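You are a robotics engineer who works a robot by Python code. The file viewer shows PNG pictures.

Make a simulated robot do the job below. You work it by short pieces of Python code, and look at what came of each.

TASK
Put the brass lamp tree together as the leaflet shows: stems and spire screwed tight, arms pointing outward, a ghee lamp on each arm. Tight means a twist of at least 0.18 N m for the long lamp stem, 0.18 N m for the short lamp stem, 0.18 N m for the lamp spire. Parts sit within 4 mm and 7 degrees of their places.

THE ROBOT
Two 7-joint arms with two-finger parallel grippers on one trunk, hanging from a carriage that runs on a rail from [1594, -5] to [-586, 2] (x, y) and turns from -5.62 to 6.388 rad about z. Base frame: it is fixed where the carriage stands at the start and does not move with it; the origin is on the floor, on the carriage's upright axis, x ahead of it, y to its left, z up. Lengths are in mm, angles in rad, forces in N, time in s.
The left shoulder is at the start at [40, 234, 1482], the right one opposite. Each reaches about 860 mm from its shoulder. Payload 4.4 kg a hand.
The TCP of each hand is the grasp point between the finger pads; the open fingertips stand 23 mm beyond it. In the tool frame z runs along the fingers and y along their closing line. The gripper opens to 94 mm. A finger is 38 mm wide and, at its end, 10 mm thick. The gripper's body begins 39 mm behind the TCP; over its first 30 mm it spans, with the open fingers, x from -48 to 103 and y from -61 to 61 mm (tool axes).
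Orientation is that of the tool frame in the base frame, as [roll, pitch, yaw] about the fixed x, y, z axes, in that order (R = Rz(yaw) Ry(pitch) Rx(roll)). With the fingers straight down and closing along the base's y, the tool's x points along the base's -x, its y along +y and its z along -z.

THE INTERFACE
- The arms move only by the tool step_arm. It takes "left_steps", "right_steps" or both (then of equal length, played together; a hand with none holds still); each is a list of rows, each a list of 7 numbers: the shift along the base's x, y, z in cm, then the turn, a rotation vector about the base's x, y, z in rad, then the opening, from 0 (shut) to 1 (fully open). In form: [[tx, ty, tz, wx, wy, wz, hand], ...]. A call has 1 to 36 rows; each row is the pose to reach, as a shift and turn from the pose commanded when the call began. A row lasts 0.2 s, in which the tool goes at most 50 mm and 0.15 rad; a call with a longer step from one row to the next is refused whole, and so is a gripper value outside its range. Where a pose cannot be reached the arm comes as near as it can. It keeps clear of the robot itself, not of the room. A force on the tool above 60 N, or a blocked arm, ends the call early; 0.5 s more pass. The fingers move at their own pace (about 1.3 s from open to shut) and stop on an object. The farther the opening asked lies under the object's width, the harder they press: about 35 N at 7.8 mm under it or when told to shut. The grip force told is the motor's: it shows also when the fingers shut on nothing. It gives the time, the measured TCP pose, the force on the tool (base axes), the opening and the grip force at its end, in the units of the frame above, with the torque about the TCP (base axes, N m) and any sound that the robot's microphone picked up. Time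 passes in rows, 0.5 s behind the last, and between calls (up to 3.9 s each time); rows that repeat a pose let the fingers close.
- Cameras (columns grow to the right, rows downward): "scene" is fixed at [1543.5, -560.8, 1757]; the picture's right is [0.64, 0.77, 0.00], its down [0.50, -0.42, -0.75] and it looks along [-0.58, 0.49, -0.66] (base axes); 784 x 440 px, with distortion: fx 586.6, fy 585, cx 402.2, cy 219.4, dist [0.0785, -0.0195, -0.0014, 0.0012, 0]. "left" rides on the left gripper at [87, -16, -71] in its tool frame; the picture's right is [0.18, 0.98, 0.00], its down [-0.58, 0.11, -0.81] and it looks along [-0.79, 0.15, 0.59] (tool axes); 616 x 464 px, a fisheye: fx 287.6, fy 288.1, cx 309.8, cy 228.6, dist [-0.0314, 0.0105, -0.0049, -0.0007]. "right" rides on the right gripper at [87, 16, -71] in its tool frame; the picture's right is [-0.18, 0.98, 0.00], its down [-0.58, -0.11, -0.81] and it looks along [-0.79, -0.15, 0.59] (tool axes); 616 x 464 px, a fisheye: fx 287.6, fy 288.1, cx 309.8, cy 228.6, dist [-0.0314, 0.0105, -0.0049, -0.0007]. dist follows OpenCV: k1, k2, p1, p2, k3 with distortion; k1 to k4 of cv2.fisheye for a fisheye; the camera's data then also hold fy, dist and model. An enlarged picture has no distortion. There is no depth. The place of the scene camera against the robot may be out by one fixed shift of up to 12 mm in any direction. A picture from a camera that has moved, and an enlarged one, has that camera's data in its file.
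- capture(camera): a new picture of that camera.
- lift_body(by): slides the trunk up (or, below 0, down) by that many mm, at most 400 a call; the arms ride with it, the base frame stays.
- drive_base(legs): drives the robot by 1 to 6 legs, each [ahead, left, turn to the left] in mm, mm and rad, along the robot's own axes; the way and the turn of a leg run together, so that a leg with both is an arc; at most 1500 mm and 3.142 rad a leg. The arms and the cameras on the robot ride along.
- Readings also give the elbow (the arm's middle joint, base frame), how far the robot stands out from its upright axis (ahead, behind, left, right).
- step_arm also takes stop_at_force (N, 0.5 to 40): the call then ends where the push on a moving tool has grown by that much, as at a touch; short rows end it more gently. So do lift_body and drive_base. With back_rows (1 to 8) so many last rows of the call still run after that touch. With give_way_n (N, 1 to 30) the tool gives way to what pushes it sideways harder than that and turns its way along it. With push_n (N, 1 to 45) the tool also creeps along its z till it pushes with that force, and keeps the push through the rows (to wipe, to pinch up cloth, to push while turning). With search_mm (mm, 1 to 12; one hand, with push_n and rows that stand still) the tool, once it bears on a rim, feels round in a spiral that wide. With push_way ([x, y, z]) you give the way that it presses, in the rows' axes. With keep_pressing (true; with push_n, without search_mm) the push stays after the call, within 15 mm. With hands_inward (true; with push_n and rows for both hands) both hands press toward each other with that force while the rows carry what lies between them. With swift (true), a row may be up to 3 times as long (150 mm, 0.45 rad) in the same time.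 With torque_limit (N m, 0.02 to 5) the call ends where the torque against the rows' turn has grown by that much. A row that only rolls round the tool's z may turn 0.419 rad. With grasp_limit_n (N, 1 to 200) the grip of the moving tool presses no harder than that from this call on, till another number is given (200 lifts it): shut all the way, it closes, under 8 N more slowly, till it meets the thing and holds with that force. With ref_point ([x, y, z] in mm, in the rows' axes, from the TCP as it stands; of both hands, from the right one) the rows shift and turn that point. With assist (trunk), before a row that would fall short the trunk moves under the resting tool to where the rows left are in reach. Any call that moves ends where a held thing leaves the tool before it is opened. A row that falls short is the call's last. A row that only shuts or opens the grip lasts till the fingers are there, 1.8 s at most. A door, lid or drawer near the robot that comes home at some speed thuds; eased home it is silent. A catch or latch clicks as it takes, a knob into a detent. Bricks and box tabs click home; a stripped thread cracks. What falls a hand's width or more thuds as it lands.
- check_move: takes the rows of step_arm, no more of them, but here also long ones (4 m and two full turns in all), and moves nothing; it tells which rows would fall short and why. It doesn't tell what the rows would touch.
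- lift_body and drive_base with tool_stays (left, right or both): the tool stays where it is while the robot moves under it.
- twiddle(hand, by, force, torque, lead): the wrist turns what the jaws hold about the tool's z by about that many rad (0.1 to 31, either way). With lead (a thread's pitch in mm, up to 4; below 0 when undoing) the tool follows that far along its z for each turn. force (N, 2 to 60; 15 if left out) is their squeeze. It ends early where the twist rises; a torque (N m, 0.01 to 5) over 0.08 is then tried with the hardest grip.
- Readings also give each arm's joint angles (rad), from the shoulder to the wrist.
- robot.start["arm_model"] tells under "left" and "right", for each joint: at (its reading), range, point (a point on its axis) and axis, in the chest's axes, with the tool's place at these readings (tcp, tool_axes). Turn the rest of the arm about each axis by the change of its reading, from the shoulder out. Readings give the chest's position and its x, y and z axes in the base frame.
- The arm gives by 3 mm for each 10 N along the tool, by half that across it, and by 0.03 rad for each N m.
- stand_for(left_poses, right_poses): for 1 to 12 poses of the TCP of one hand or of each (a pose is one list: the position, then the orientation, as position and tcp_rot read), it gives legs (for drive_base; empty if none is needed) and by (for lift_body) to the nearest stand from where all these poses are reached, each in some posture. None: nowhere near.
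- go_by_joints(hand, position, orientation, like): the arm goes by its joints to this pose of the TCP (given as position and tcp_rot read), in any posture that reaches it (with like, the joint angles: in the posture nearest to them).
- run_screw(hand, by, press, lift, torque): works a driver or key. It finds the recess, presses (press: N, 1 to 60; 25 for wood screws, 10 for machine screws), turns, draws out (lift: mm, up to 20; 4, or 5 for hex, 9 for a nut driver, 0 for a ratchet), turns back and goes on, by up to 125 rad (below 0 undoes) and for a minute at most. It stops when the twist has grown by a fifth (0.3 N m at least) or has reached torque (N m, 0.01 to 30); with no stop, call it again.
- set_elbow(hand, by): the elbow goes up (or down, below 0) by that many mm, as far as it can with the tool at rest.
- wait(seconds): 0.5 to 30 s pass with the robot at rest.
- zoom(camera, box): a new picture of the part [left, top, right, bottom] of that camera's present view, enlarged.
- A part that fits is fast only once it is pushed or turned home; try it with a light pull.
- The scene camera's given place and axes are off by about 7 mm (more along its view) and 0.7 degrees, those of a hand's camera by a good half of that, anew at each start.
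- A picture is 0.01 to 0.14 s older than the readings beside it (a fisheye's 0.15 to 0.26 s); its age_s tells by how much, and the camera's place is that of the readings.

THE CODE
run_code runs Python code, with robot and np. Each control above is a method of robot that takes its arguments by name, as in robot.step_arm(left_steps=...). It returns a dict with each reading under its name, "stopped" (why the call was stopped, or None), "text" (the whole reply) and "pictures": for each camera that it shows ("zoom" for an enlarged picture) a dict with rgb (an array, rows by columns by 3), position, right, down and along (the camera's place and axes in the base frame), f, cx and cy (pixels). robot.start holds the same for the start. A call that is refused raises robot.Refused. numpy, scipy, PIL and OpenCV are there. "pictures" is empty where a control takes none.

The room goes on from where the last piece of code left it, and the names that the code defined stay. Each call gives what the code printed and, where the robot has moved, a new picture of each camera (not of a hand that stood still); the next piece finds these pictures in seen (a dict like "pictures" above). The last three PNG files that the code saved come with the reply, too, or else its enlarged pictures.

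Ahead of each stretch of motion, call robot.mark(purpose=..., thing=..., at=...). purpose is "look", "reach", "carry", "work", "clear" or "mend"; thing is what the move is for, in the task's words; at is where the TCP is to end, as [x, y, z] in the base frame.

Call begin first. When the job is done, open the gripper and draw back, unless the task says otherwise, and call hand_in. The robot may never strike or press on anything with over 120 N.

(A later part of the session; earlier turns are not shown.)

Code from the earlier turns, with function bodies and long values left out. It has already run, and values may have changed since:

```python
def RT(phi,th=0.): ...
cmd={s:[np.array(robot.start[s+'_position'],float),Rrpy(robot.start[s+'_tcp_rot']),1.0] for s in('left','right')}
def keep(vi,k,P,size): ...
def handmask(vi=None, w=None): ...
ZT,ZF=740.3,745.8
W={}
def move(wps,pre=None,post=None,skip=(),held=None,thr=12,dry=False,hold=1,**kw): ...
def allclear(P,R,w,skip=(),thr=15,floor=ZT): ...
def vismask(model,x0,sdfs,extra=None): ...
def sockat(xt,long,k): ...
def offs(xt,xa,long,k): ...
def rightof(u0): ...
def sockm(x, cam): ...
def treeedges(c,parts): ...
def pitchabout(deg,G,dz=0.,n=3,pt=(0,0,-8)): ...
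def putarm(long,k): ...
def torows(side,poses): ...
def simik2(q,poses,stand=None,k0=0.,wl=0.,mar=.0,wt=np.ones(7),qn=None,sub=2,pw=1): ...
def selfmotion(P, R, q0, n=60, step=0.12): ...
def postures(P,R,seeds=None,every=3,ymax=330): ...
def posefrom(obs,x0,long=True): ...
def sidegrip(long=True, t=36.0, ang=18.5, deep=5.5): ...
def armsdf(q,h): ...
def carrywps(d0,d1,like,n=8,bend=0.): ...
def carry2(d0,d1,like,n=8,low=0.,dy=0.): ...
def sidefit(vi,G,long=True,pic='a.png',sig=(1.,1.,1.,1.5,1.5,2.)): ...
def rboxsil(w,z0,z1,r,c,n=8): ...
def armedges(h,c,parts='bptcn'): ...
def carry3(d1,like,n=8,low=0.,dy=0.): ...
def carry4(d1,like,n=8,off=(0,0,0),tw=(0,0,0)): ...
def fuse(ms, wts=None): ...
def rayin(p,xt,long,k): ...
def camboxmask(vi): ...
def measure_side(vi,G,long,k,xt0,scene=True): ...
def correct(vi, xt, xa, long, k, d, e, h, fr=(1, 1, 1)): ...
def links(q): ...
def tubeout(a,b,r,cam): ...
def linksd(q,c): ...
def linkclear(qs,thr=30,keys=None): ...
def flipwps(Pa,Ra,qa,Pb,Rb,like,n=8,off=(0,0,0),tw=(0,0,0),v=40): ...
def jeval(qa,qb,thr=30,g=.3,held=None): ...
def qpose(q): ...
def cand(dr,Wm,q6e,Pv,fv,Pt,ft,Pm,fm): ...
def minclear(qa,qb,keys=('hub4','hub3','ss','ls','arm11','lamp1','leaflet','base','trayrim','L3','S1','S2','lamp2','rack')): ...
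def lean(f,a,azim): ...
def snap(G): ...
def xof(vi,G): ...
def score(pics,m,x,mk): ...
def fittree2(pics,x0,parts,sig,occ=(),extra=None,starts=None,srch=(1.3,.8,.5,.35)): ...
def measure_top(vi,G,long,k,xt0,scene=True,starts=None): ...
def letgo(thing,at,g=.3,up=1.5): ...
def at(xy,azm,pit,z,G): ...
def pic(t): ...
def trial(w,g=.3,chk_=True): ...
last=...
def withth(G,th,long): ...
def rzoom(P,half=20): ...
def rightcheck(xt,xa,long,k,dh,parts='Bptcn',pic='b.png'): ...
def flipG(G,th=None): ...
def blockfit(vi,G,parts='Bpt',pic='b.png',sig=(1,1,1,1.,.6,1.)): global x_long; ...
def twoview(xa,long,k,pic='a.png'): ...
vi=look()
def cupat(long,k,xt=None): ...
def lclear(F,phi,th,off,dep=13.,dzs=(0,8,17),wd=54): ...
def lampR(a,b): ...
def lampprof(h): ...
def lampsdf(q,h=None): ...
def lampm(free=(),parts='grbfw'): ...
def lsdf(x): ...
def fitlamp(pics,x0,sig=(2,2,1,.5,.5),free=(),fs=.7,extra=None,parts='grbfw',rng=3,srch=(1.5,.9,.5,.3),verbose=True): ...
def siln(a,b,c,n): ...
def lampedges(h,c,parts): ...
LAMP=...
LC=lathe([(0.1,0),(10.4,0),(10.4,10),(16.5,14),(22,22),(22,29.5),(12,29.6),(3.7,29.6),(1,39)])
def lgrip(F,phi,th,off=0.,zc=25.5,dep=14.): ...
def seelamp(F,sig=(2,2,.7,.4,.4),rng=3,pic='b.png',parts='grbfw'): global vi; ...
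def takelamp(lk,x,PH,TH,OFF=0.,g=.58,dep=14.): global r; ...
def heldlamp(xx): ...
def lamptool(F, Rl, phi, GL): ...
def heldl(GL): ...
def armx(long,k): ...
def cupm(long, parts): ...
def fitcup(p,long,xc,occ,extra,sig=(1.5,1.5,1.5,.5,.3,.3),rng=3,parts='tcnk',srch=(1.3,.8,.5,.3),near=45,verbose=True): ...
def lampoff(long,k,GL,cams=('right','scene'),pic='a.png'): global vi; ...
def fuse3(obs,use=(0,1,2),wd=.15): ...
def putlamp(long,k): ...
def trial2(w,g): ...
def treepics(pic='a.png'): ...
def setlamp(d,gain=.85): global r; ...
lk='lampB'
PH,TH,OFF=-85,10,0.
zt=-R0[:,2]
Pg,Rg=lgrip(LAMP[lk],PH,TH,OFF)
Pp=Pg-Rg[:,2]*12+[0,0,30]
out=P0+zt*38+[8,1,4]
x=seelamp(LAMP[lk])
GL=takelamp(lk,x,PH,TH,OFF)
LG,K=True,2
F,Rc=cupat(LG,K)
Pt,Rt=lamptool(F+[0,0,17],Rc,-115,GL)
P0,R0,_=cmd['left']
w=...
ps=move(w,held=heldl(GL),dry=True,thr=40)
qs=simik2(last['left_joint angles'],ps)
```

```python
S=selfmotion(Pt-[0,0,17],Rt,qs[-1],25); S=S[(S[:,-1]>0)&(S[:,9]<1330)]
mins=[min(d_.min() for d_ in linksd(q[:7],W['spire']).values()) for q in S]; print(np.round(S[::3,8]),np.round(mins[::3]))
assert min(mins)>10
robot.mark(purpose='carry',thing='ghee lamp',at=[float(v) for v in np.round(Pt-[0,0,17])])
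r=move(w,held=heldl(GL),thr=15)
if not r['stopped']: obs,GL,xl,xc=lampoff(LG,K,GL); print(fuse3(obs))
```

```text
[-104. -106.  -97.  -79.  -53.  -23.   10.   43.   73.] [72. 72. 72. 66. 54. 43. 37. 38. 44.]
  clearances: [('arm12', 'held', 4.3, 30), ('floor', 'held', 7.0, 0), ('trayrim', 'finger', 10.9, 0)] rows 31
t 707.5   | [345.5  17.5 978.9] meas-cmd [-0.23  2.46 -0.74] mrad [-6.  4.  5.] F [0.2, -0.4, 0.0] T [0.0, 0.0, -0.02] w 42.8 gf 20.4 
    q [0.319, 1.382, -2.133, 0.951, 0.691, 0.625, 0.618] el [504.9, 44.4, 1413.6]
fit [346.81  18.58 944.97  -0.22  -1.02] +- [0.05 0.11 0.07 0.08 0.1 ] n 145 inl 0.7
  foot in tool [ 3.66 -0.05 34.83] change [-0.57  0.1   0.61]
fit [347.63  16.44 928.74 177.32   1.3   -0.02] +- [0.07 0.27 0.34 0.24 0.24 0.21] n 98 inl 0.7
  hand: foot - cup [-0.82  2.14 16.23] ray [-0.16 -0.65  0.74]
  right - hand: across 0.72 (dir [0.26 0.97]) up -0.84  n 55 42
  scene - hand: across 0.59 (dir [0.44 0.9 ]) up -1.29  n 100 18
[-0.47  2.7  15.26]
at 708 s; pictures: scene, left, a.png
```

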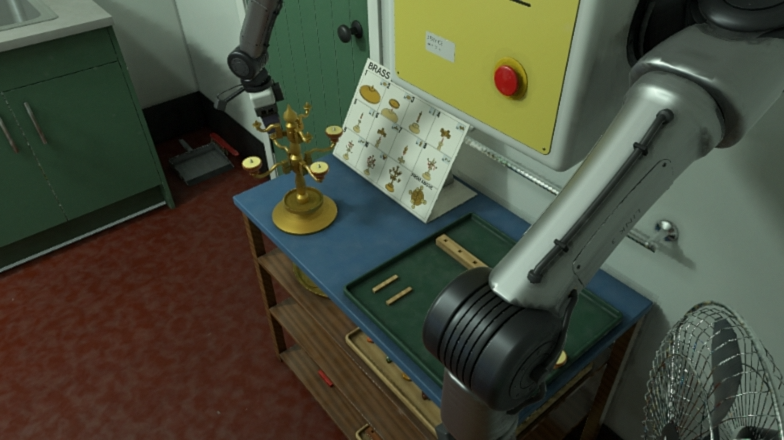

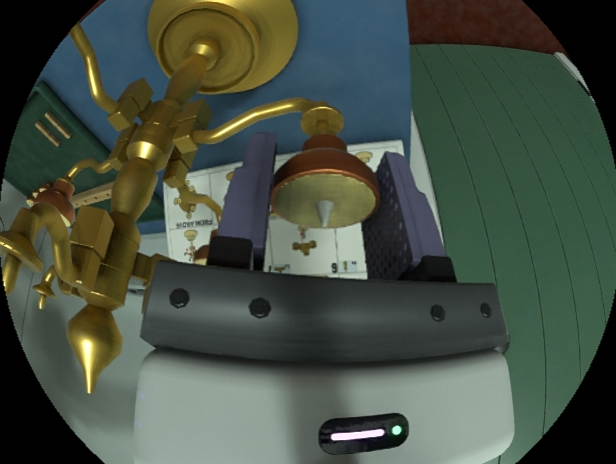

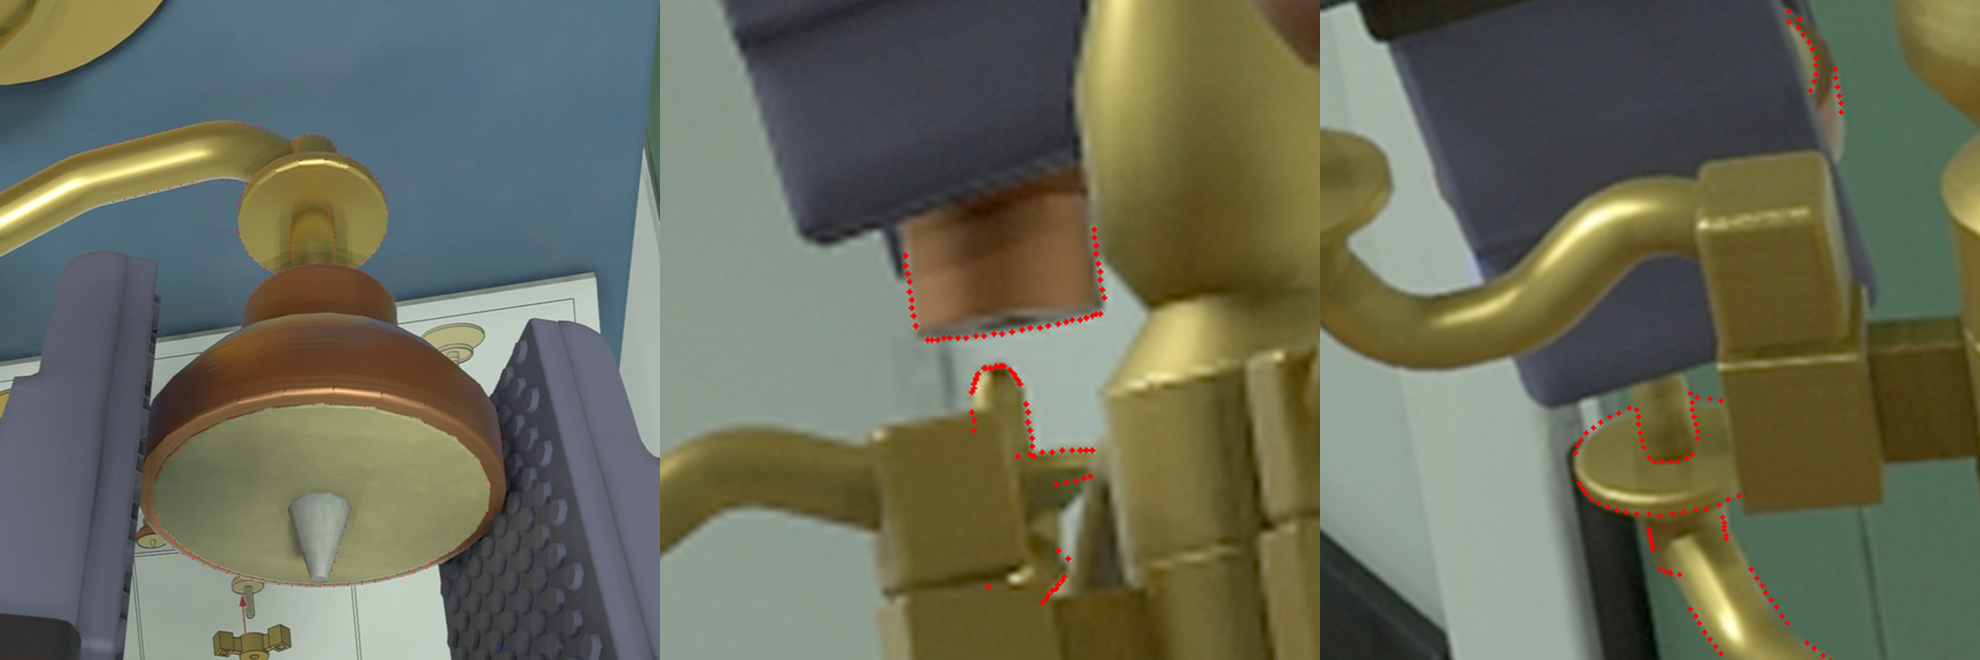

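```python
d=fuse3(obs,(0,1),wd=.04); print(d); setlamp(d,.9)
obs,GL,xl,xc=lampoff(LG,K,GL,cams=('right',)); print(fuse3(obs,(0,1),wd=.04))
```

```text
[-0.66  2.82 15.43]
  correction [ 0.39 -2.53]
t 712.0 STOP: stopped in row 16 (left hand): the force on the tool changed by as much as was asked; the commanded pose now lies on the row's line, as far along as the tool got | [345.1  14.9 961.6] meas-cmd [-0.98  2.17 -0.3 ] mrad [-4.  3.  5.] F [0.4, 0.4, 0.8] T [-0.01, -0.01, -0.01] w 42.8 gf 19.3 
    q [0.264, 1.323, -2.122, 0.873, 0.735, 0.656, 0.616] el [508.3, 44.8, 1392.0]
    went -17.6
fit [346.75  15.84 927.7   -0.26  -1.22] +- [0.05 0.1  0.07 0.08 0.1 ] n 146 inl 0.66
  foot in tool [ 3.93 -0.22 34.56] change [ 0.27 -0.17 -0.28]
fit [346.91  15.83 927.76 177.39   1.39  -0.06] +- [0.23 0.78 0.87 0.43 0.24 0.22] n 52 inl 0.56
  hand: foot - cup [-0.15  0.   -0.06] ray [-0.16 -0.72  0.68]
  right - hand: across -2.54 (dir [0.26 0.97]) up -0.05  n 13 24
[-0.64 -1.82  0.48]
at 714 s; pictures: scene, left, a.png
```

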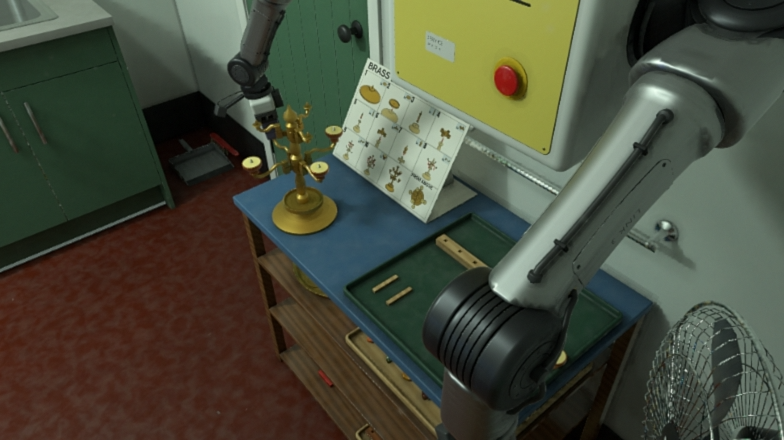

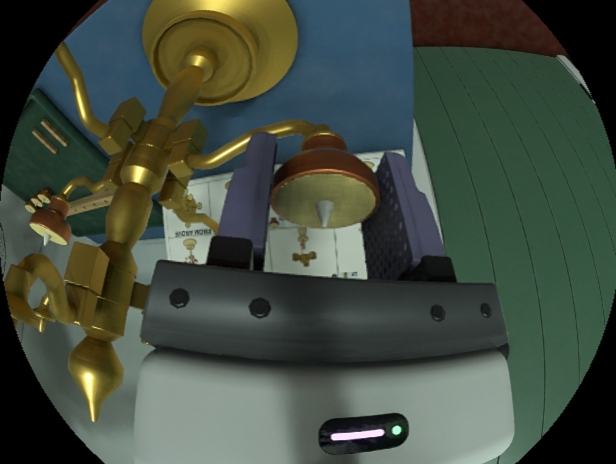

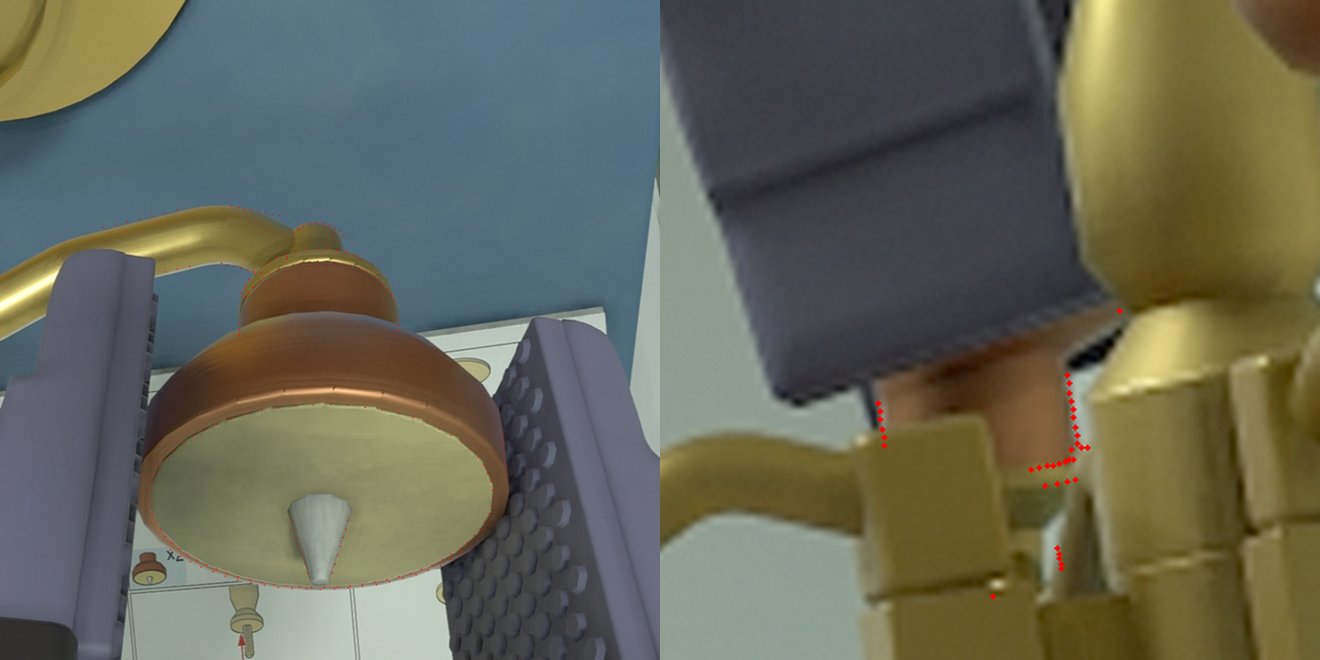

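```python
putlamp(LG,K)
for ph in(-180,-165,-150,-135): print(ph,allclear(*lgrip(LAMP['lamp4'],ph,6,0),56,floor=ZF,thr=30))
for k in range(3):
    F,Rc=cupat(False,k); print(k,F.round(1))
    for ph in(-180,-160,-130): print('  ',ph,[allclear(*lgrip(F+[0,0,dz],ph,6,0),58,thr=19)[1] for dz in(17,0)])
lk='lamp4'; PH,TH,OFF=-165,6,0.
P0,R0,g0=cmd['left']; zt=-R0[:,2]
Pg,Rg=lgrip(LAMP[lk],PH,TH,OFF); Pp=Pg-Rg[:,2]*12+[0,0,30]
out=P0+zt*44+[0,0,2]
w=[dict(P=out,R=R0,v=16,b=14),dict(P=np.array([350,70,1095.]),R=RT(-120,8),v=36,b=40),dict(P=np.array([560,140,1100.]),R=RT(-135,6),b=60),dict(P=np.array([820,170,900.]),R=RT(-155,6),b=60),dict(P=Pp+[-35,8,30],R=Rg,g=.65,b=30),dict(P=Pp,R=Rg,v=22)]
ok=trial2(w,.62)
```

```text
-180 ('tip 9.6 cam 80.9 wall 324', [('lamp4', 'finger', 6.0), ('lamp5', 'finger', 27.2)])
-165 ('tip 9.6 cam 80.9 wall 350', [('lamp4', 'finger', 6.0), ('lamp5', 'finger', 18.5), ('rack', 'finger', 29.4)])
-150 ('tip 9.6 cam 80.9 wall 374', [('lamp4', 'finger', 6.0), ('lamp5', 'finger', 10.5), ('rack', 'finger', 28.7)])
-135 ('tip 9.6 cam 80.9 wall 393', [('lamp5', 'finger', 1.7), ('lamp4', 'finger', 6.0)])
0 [ 537.     5.5 1021.9]
   -180 [[], []]
   -160 [[], []]
   -130 [[], [('arm00', 'finger', 11.9), ('spire', 'finger', 18.3)]]
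1 [ 425.    80.6 1021.9]
   -180 [[], [('arm01', 'finger', 14.7), ('spire', 'finger', 18.9)]]
   -160 [[], [('arm01', 'finger', 13.6)]]
   -130 [[], [('arm01', 'finger', 11.6), ('spire', 'finger', 18.3)]]
2 [ 415.9  -54.  1021.9]
   -180 [[], [('arm02', 'finger', 15.3)]]
   -160 [[], [('arm02', 'finger', 18.5)]]
   -130 [[], []]
  clearances: [('L12', 'finger', 5.8, 0)] rows 28
  links: [] elbow y max 194.0 q2 min 0.26
  end [-0.28  0.26 -0.91  1.5  -0.03 -1.03 -0.38]
every row is in reach
at 719 s; pictures: scene
```

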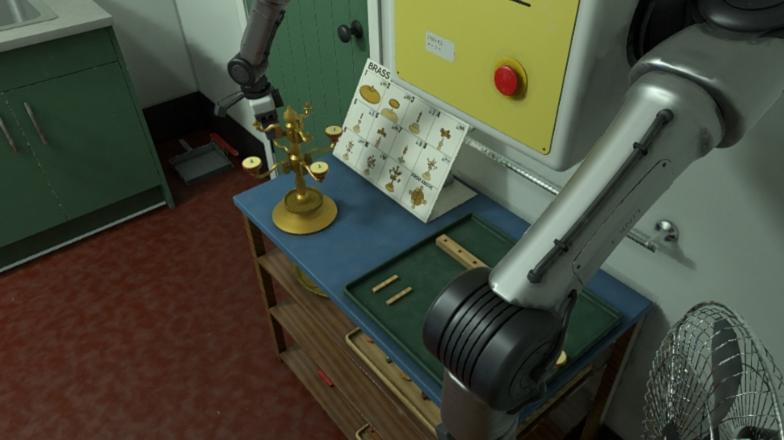

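```python
r=letgo('ghee lamp',out,g=.62,up=0)
robot.mark(purpose='reach',thing='ghee lamp',at=[float(v) for v in np.round(Pg)])
r=move(w,thr=30)
x=seelamp(LAMP[lk]); treepics()
```

```text
clearances: [('L12', 'finger', 5.8, 0), ('arm12', 'finger', 24.7, 0), ('lamp4', 'finger', 25.1, 27)] rows 28
t 727.5   | [1038.9  115.3  822. ] meas-cmd [-1.28 -0.43 -0.18] mrad [3. 9. 2.] F [0.3, -0.4, -0.3] T [-0.02, -0.04, -0.02] w 60.7 gf 0.1 
    q [-0.283, 0.258, -0.902, 1.501, -0.04, -1.035, -0.377] el [795.6, -51.4, 1150.4]
fit [1042.6   116.57  746.13    0.12   -0.19] +- [0.08 0.07 0.09 0.11 0.09] n 140 inl 0.79
  band middle in tool [ 1.96 -0.24 51.01] axis in tool [-0.09  0.   -1.  ]
at 728 s; pictures: scene, left, b.png, a.png
```

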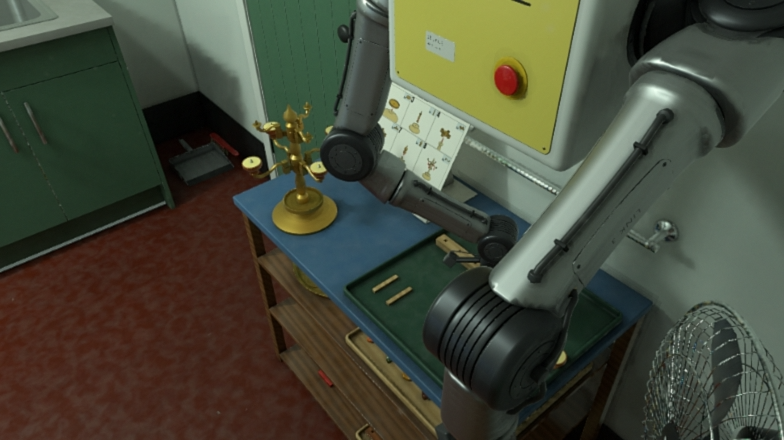

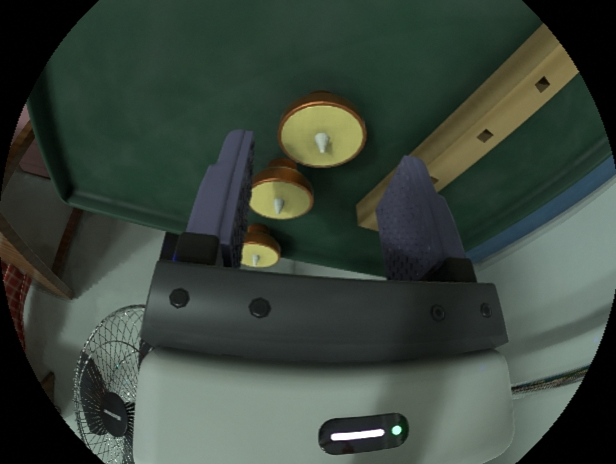

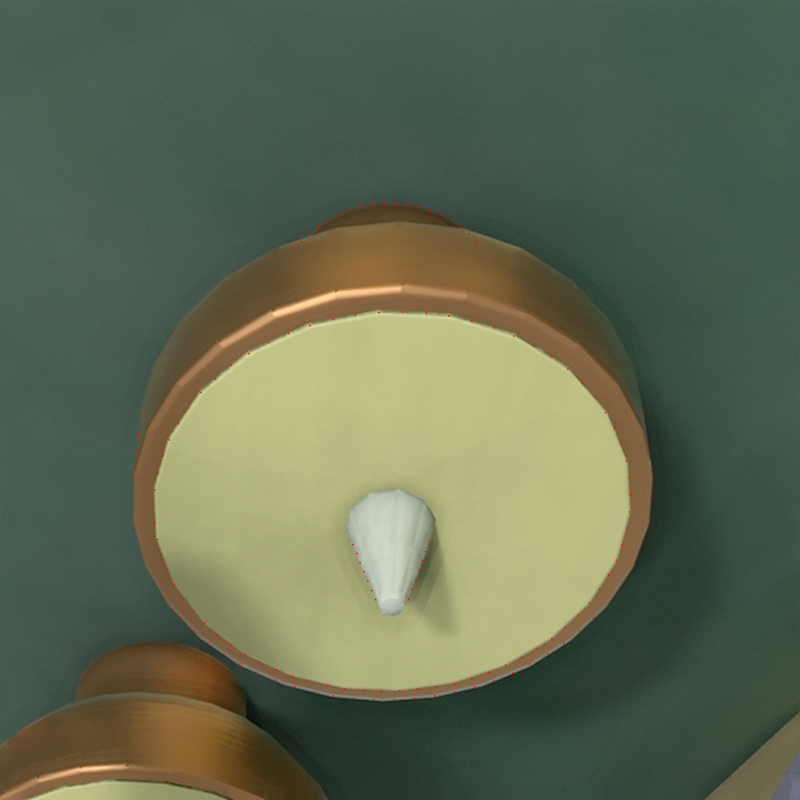

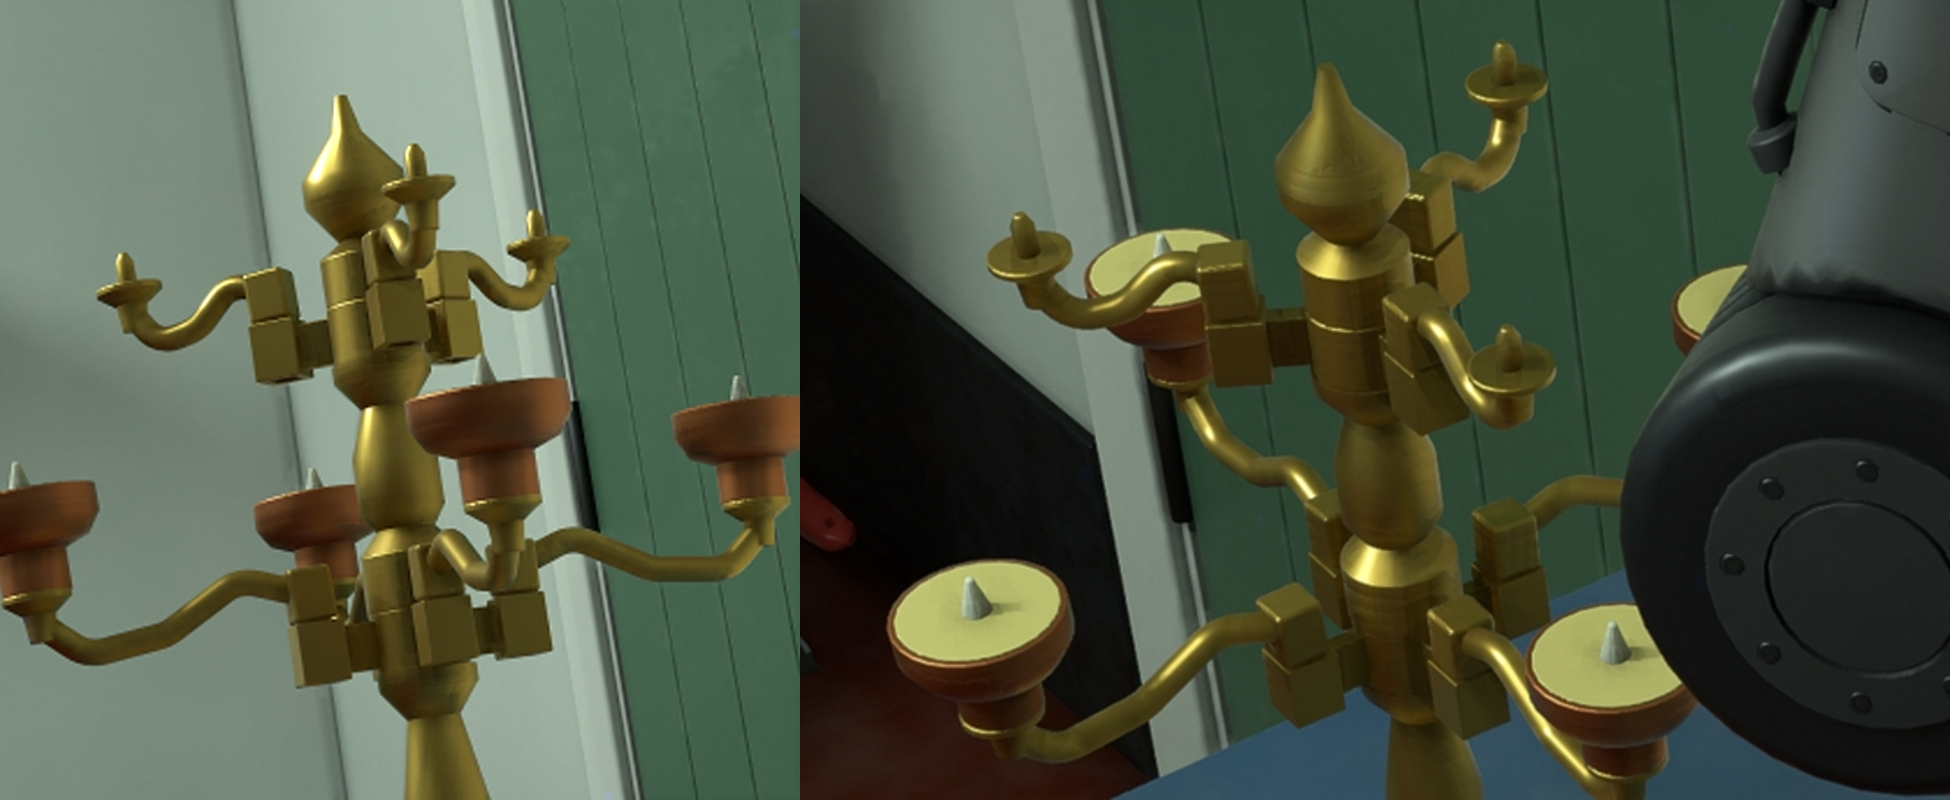

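```python
keep(vi,'lamp5',[1102,116,765],28); p6=keep(vi,'lamp6',[1189.5,127,765],30)
x6,i6=fitlamp([p6],np.r_[LAMP['lamp6'],0,0],(3,3,.4,.3,.3),extra=[handmask(vi)],rng=4)
GL=takelamp(lk,x,PH,TH,OFF); print(GL[0].round(2))
LG,K=False,2; F,Rc=cupat(LG,K); Pt,Rt=lamptool(F+[0,0,17],Rc,-165,GL); print(Pt,allclear(Pt,Rt,44,thr=25),allclear(Pt-[0,0,17],Rt,58,thr=25))
P0,R0,_=cmd['left']
w=[dict(P=P0+[-2,0,28],R=R0,v=10,b=15),dict(P=np.array([830,130,890.]),R=R0,b=60),dict(P=np.array([620,40,1100.]),R=Rt,b=55),dict(P=np.array([490,-62,1118.]),R=Rt,v=36,b=35),dict(P=Pt+[12,-6,18],R=Rt,v=28,b=12),dict(P=Pt,R=Rt,v=10)]
ps=move(w,held=heldl(GL),dry=True,thr=40); qs=simik2(last['left_joint angles'],ps); print(qs[::3].round(2)); linkclear(qs,50)
```

```text
fit [1187.73  125.31  745.75    0.34   -0.16] +- [0.45 0.15 0.28 0.15 0.17] n 55 inl 0.55
  clearances: [('lamp4', 'finger', 5.3, 3), ('floor', 'finger', 9.9, 5)] rows 6
t 730.1   | [1042.9  116.6  779.1] meas-cmd [ 1.21  0.28 -1.48] mrad [-1. -7.  4.] F [-0.5, 0.3, 0.1] T [0.0, 0.0, 0.01] w 54.7 gf 0.1 
    q [-0.236, 0.204, -0.908, 1.299, -0.024, -0.895, -0.386] el [814.3, -37.9, 1143.5]
t 731.2   | [1042.9  116.7  779. ] meas-cmd [ 1.21  0.38 -1.58] mrad [-1. -7.  3.] F [-0.6, -0.1, -0.6] T [-0.01, -0.04, -0.01] w 41.8 gf 19.0 
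    q [-0.236, 0.204, -0.908, 1.299, -0.024, -0.894, -0.386] el [814.4, -33.8, 1143.0]
    {'left_mean force': [0.03, 0.14, 0.06], 'right_mean force': [0.0, 0.09, -0.08]}
fit [1043.67  116.8   746.01    0.11   -0.4 ] +- [0.08 0.06 0.06 0.08 0.07] n 140 inl 0.76
  band middle in tool [ 0.56 -0.12  8.71] axis in tool [-0.1  -0.   -0.99]
[ 3.21 -0.07 34.08]
[ 415.13  -54.56 1073.14] ('tip 307.4 cam 377.5 wall 522', []) ('tip 290.3 cam 360.5 wall 522', [('arm02', 'finger', 17.6), ('spire', 'finger', 24.9)])
  clearances: [('arm02', 'held', 5.0, 26), ('floor', 'held', 7.2, 0), ('arm02', 'finger', 15.8, 26), ('lamp5', 'finger', 16.4, 0), ('floor', 'finger', 16.6, 0), ('lamp5', 'held', 16.9, 0)] rows 27
[[-0.24  0.22 -0.91  1.34 -0.03 -0.92 -0.38]
 [-0.28  0.29 -0.9   1.49 -0.   -1.   -0.39]
 [-0.33  0.56 -0.82  1.73  0.16 -1.01 -0.44]
 [-0.43  0.86 -0.73  1.93  0.33 -0.93 -0.45]
 [-0.71  1.24 -0.57  2.14  0.36 -0.75 -0.28]
 [-1.01  1.82 -0.67  2.24 -0.42 -0.46  0.82]
 [-0.53  1.88 -1.31  2.09 -1.2  -0.35  1.48]
 [-0.5   1.84 -1.49  1.82 -1.84 -0.48  2.09]
 [-0.58  1.75 -1.39  1.57 -2.11 -0.52  2.41]]
  links: [] elbow y max 106.0 q2 min 0.22
at 732 s; pictures: scene, left, b.png
```

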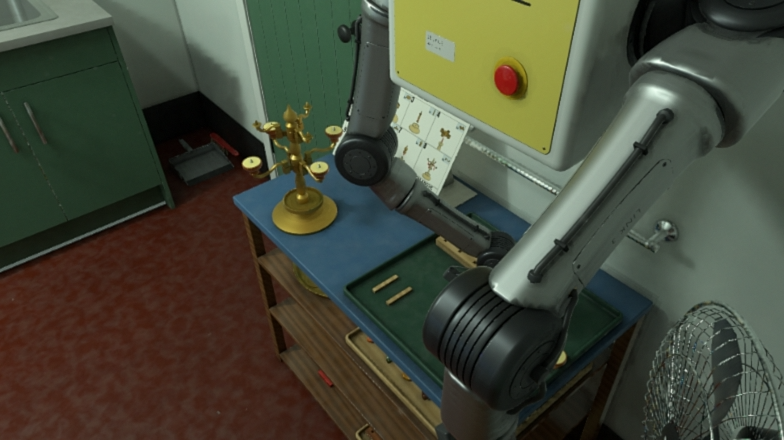

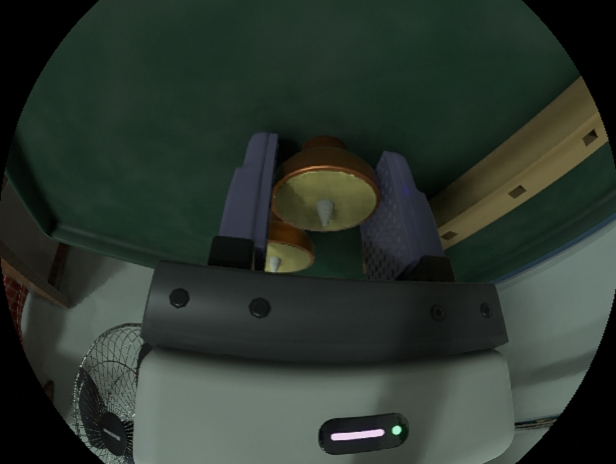

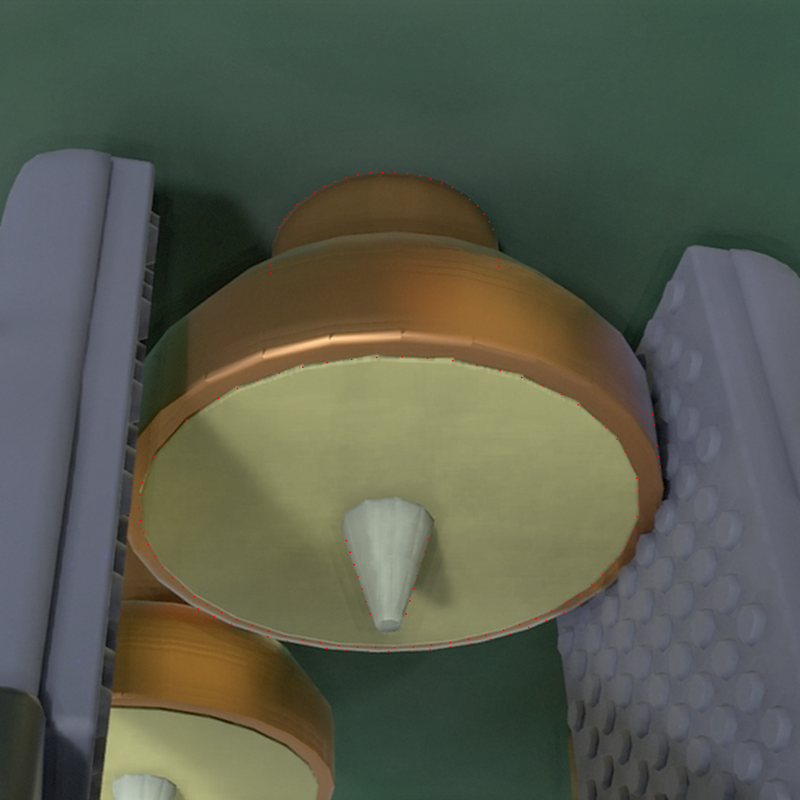

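```python
LAMP['lamp6']=[1188.3,126,ZF]; W['lamp6']=LC+LAMP['lamp6']
robot.mark(purpose='carry',thing='ghee lamp',at=[float(v) for v in np.round(Pt-[0,0,17])])
r=move(w,held=heldl(GL),thr=15)
if not r['stopped']: obs,GL,xl,xc=lampoff(LG,K,GL); print(fuse3(obs),fuse3(obs,(0,1),wd=.04))
```

```text
clearances: [('arm02', 'held', 5.0, 26), ('floor', 'held', 7.2, 0)] rows 27
t 737.5   | [ 415.8  -54.2 1073. ] meas-cmd [ 0.67  0.36 -0.14] mrad [ 1. -4.  5.] F [-0.7, 0.2, -0.7] T [0.03, 0.0, 0.0] w 41.8 gf 18.4 
    q [-0.485, 1.714, -1.428, 1.511, -2.229, -0.496, 2.52] el [489.6, 45.7, 1527.6]
fit [ 416.94  -53.09 1038.7     1.32   -0.8 ] +- [0.09 0.07 0.07 0.11 0.09] n 142 inl 0.65
  foot in tool [ 3.52  0.03 33.99] change [ 0.31  0.1  -0.09]
fit [ 418.82  -54.31 1022.12 -123.85    1.37    0.06] +- [0.28 0.15 0.4  0.45 0.23 0.23] n 71 inl 0.76
  hand: foot - cup [-1.88  1.22 16.58] ray [-0.58 -0.31  0.75]
  right - hand: across 0.77 (dir [0.21 0.98]) up -1.27  n 149 89
  scene - hand: across 0.99 (dir [0.41 0.91]) up -1.54  n 154 78
[-0.96  1.77 15.29] [-0.9   1.77 15.24]
at 738 s; pictures: scene, left, a.png
```

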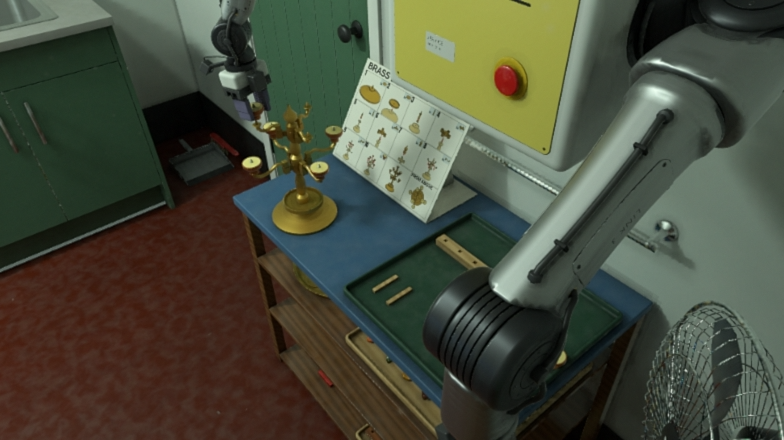

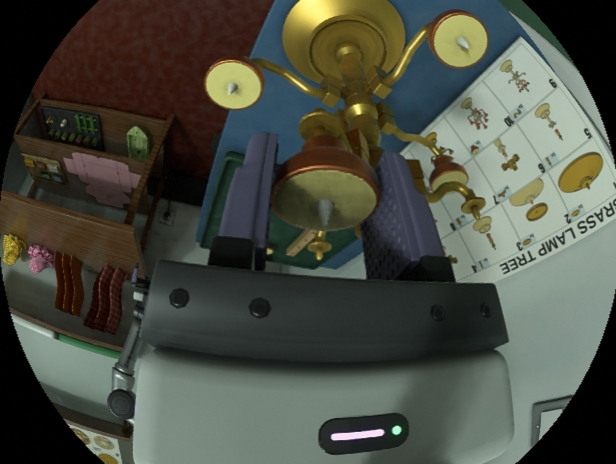

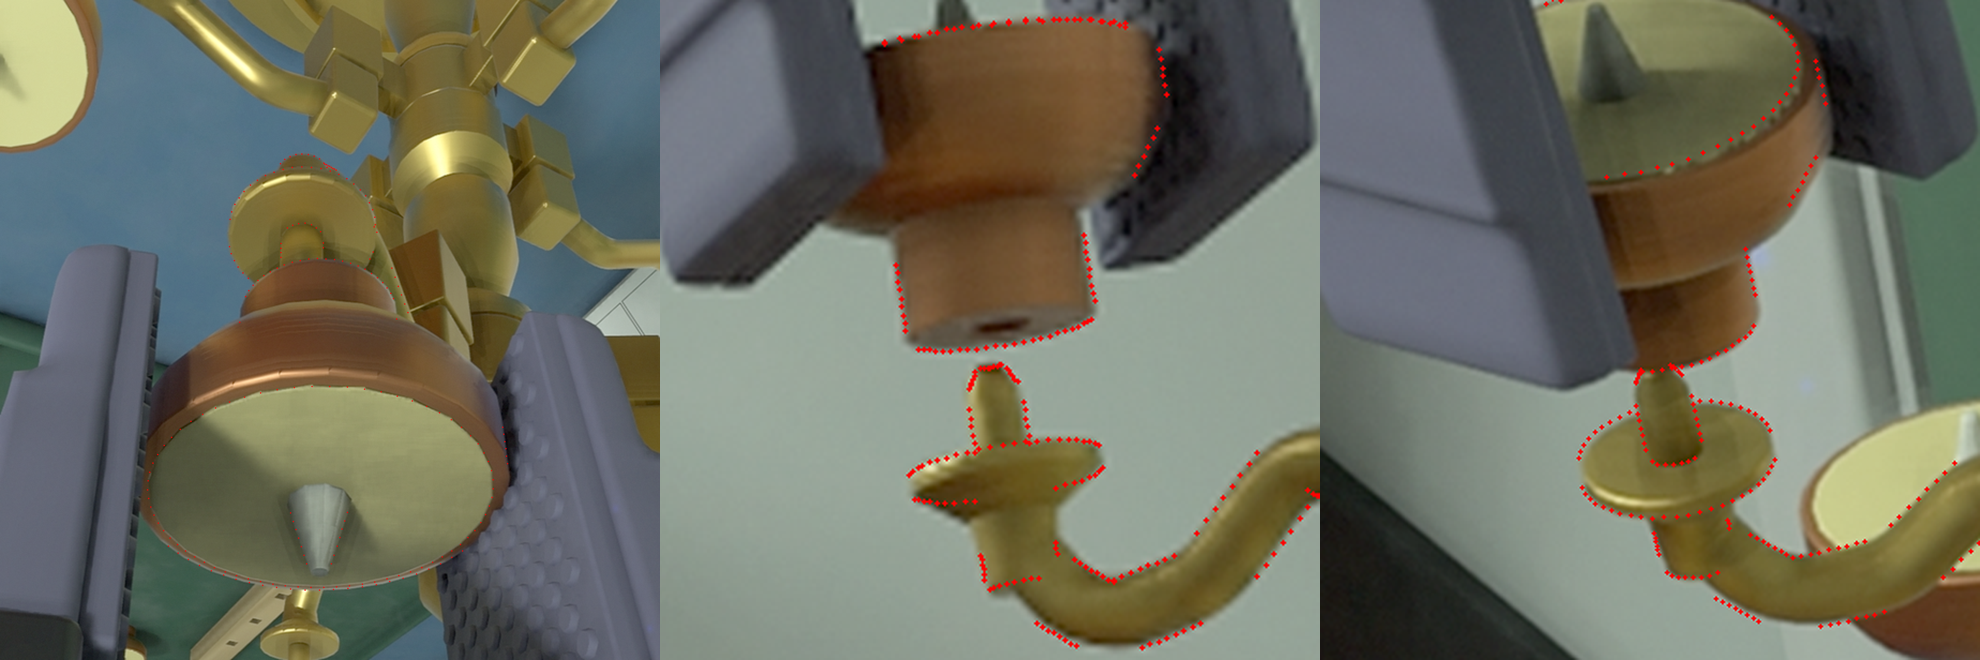

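```python
d=fuse3(obs); setlamp(d,.85)
obs,GL,xl,xc=lampoff(LG,K,GL,cams=('right',)); print(fuse3(obs,(0,1),wd=.04))
putlamp(LG,K)
lk='lamp5'; PH,TH,OFF=-165,6,0.
P0,R0,g0=cmd['left']; zt=-R0[:,2]
Pg,Rg=lgrip(LAMP[lk],PH,TH,OFF); Pp=Pg-Rg[:,2]*12+[0,0,30]; print(allclear(Pg,Rg,56,floor=ZF,thr=30))
out=P0+zt*52+[4,0,2]
w=[dict(P=out,R=R0,v=16,b=12),dict(P=np.array([500,-50,1122.]),R=R0,v=36,b=35),dict(P=np.array([630,50,1090.]),R=RT(-165,6),b=60),dict(P=np.array([850,140,890.]),R=RT(-165,6),b=60),dict(P=Pp+[-35,4,30],R=Rg,g=.65,b=30),dict(P=Pp,R=Rg,v=22)]
ok=trial2(w,.62)
```

```text
correction [ 0.71 -1.67]
t 741.8 STOP: stopped in row 16 (left hand): the force on the tool changed by as much as was asked; the commanded pose now lies on the row's line, as far along as the tool got | [ 415.9  -54.9 1058.1] meas-cmd [ 0.22  0.96 -0.07] mrad [ 2. -4.  3.] F [0.9, -0.3, 1.4] T [0.01, -0.01, 0.0] w 41.8 gf 18.5 
    q [-0.487, 1.676, -1.41, 1.477, -2.248, -0.483, 2.536] el [488.2, 39.4, 1516.5]
    went -15.1
fit [ 416.57  -55.21 1023.54    1.17   -0.96] +- [0.1  0.07 0.07 0.11 0.1 ] n 142 inl 0.65
  foot in tool [ 3.33 -0.04 34.09] change [-0.19 -0.06  0.1 ]
fit [ 418.16  -54.68 1021.69 -123.9     1.36    0.09] +- [0.81 0.45 1.06 0.49 0.25 0.25] n 32 inl 0.81
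  hand: foot - cup [-1.59 -0.53  1.85] ray [-0.63 -0.34  0.7 ]
  right - hand: across 0.91 (dir [0.21 0.98]) up -1.55  n 117 61
[-0.34  0.17  0.26]
('tip 9.6 cam 80.9 wall 351', [('lamp5', 'finger', 6.0), ('rack', 'finger', 29.4)])
  clearances: [('L02', 'finger', 5.3, 0)] rows 26
  links: [] elbow y max 78.0 q2 min 0.11
  end [-0.28  0.11 -0.89  1.41 -0.12 -1.05 -0.38]
every row is in reach
at 743 s; pictures: scene, left, a.png
```

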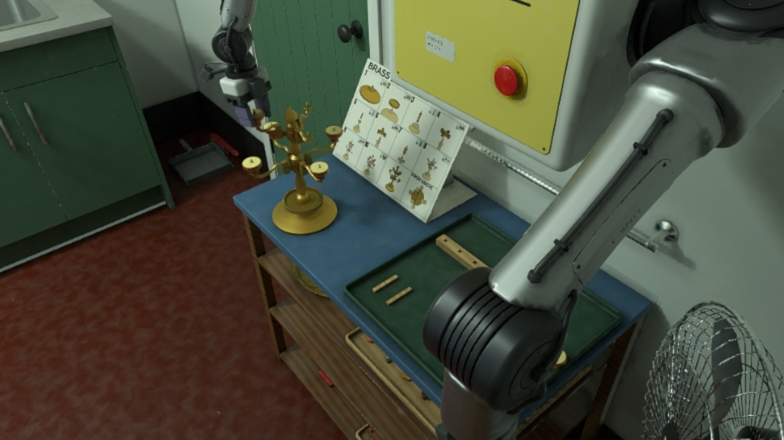

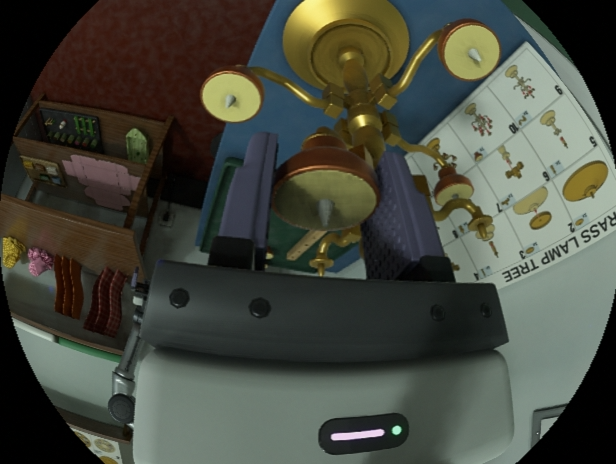

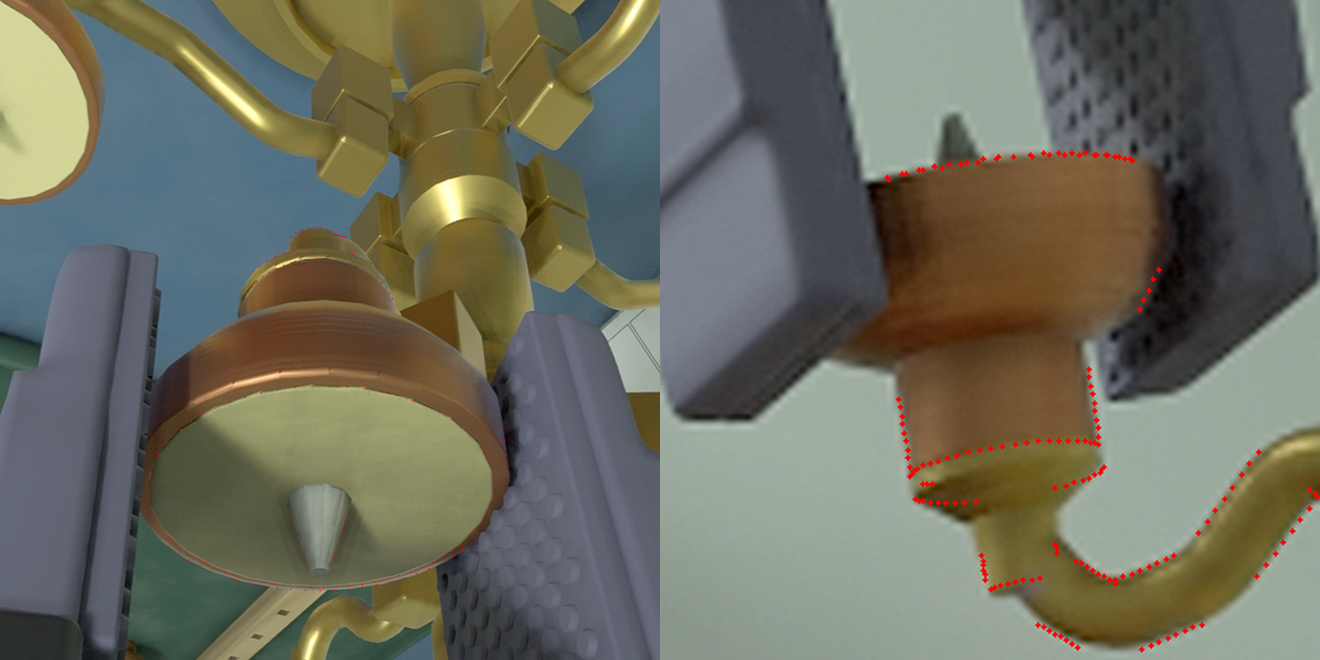

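```python
assert ok
r=letgo('ghee lamp',out,g=.62,up=0)
robot.mark(purpose='reach',thing='ghee lamp',at=[float(v) for v in np.round(Pg)])
r=move(w,thr=25)
x=seelamp(LAMP[lk]); treepics()
```

```text
clearances: [('L02', 'finger', 5.3, 0)] rows 26
t 749.8   | [1100.4  116.3  821.4] meas-cmd [ 0.12  0.67 -0.78] mrad [ 4. -5. -3.] F [0.5, 0.8, 0.0] T [-0.02, -0.02, 0.03] w 60.9 gf 0.2 
    q [-0.218, 0.157, -1.005, 1.414, -0.079, -1.059, -0.286] el [835.0, -32.3, 1137.5]
fit [1102.92  116.98  746.65   -0.07   -0.25] +- [0.08 0.06 0.09 0.11 0.09] n 143 inl 0.76
  band middle in tool [ 3.08 -0.37 50.48] axis in tool [-0.11  0.01 -0.99]
at 750 s; pictures: scene, left, b.png, a.png
```

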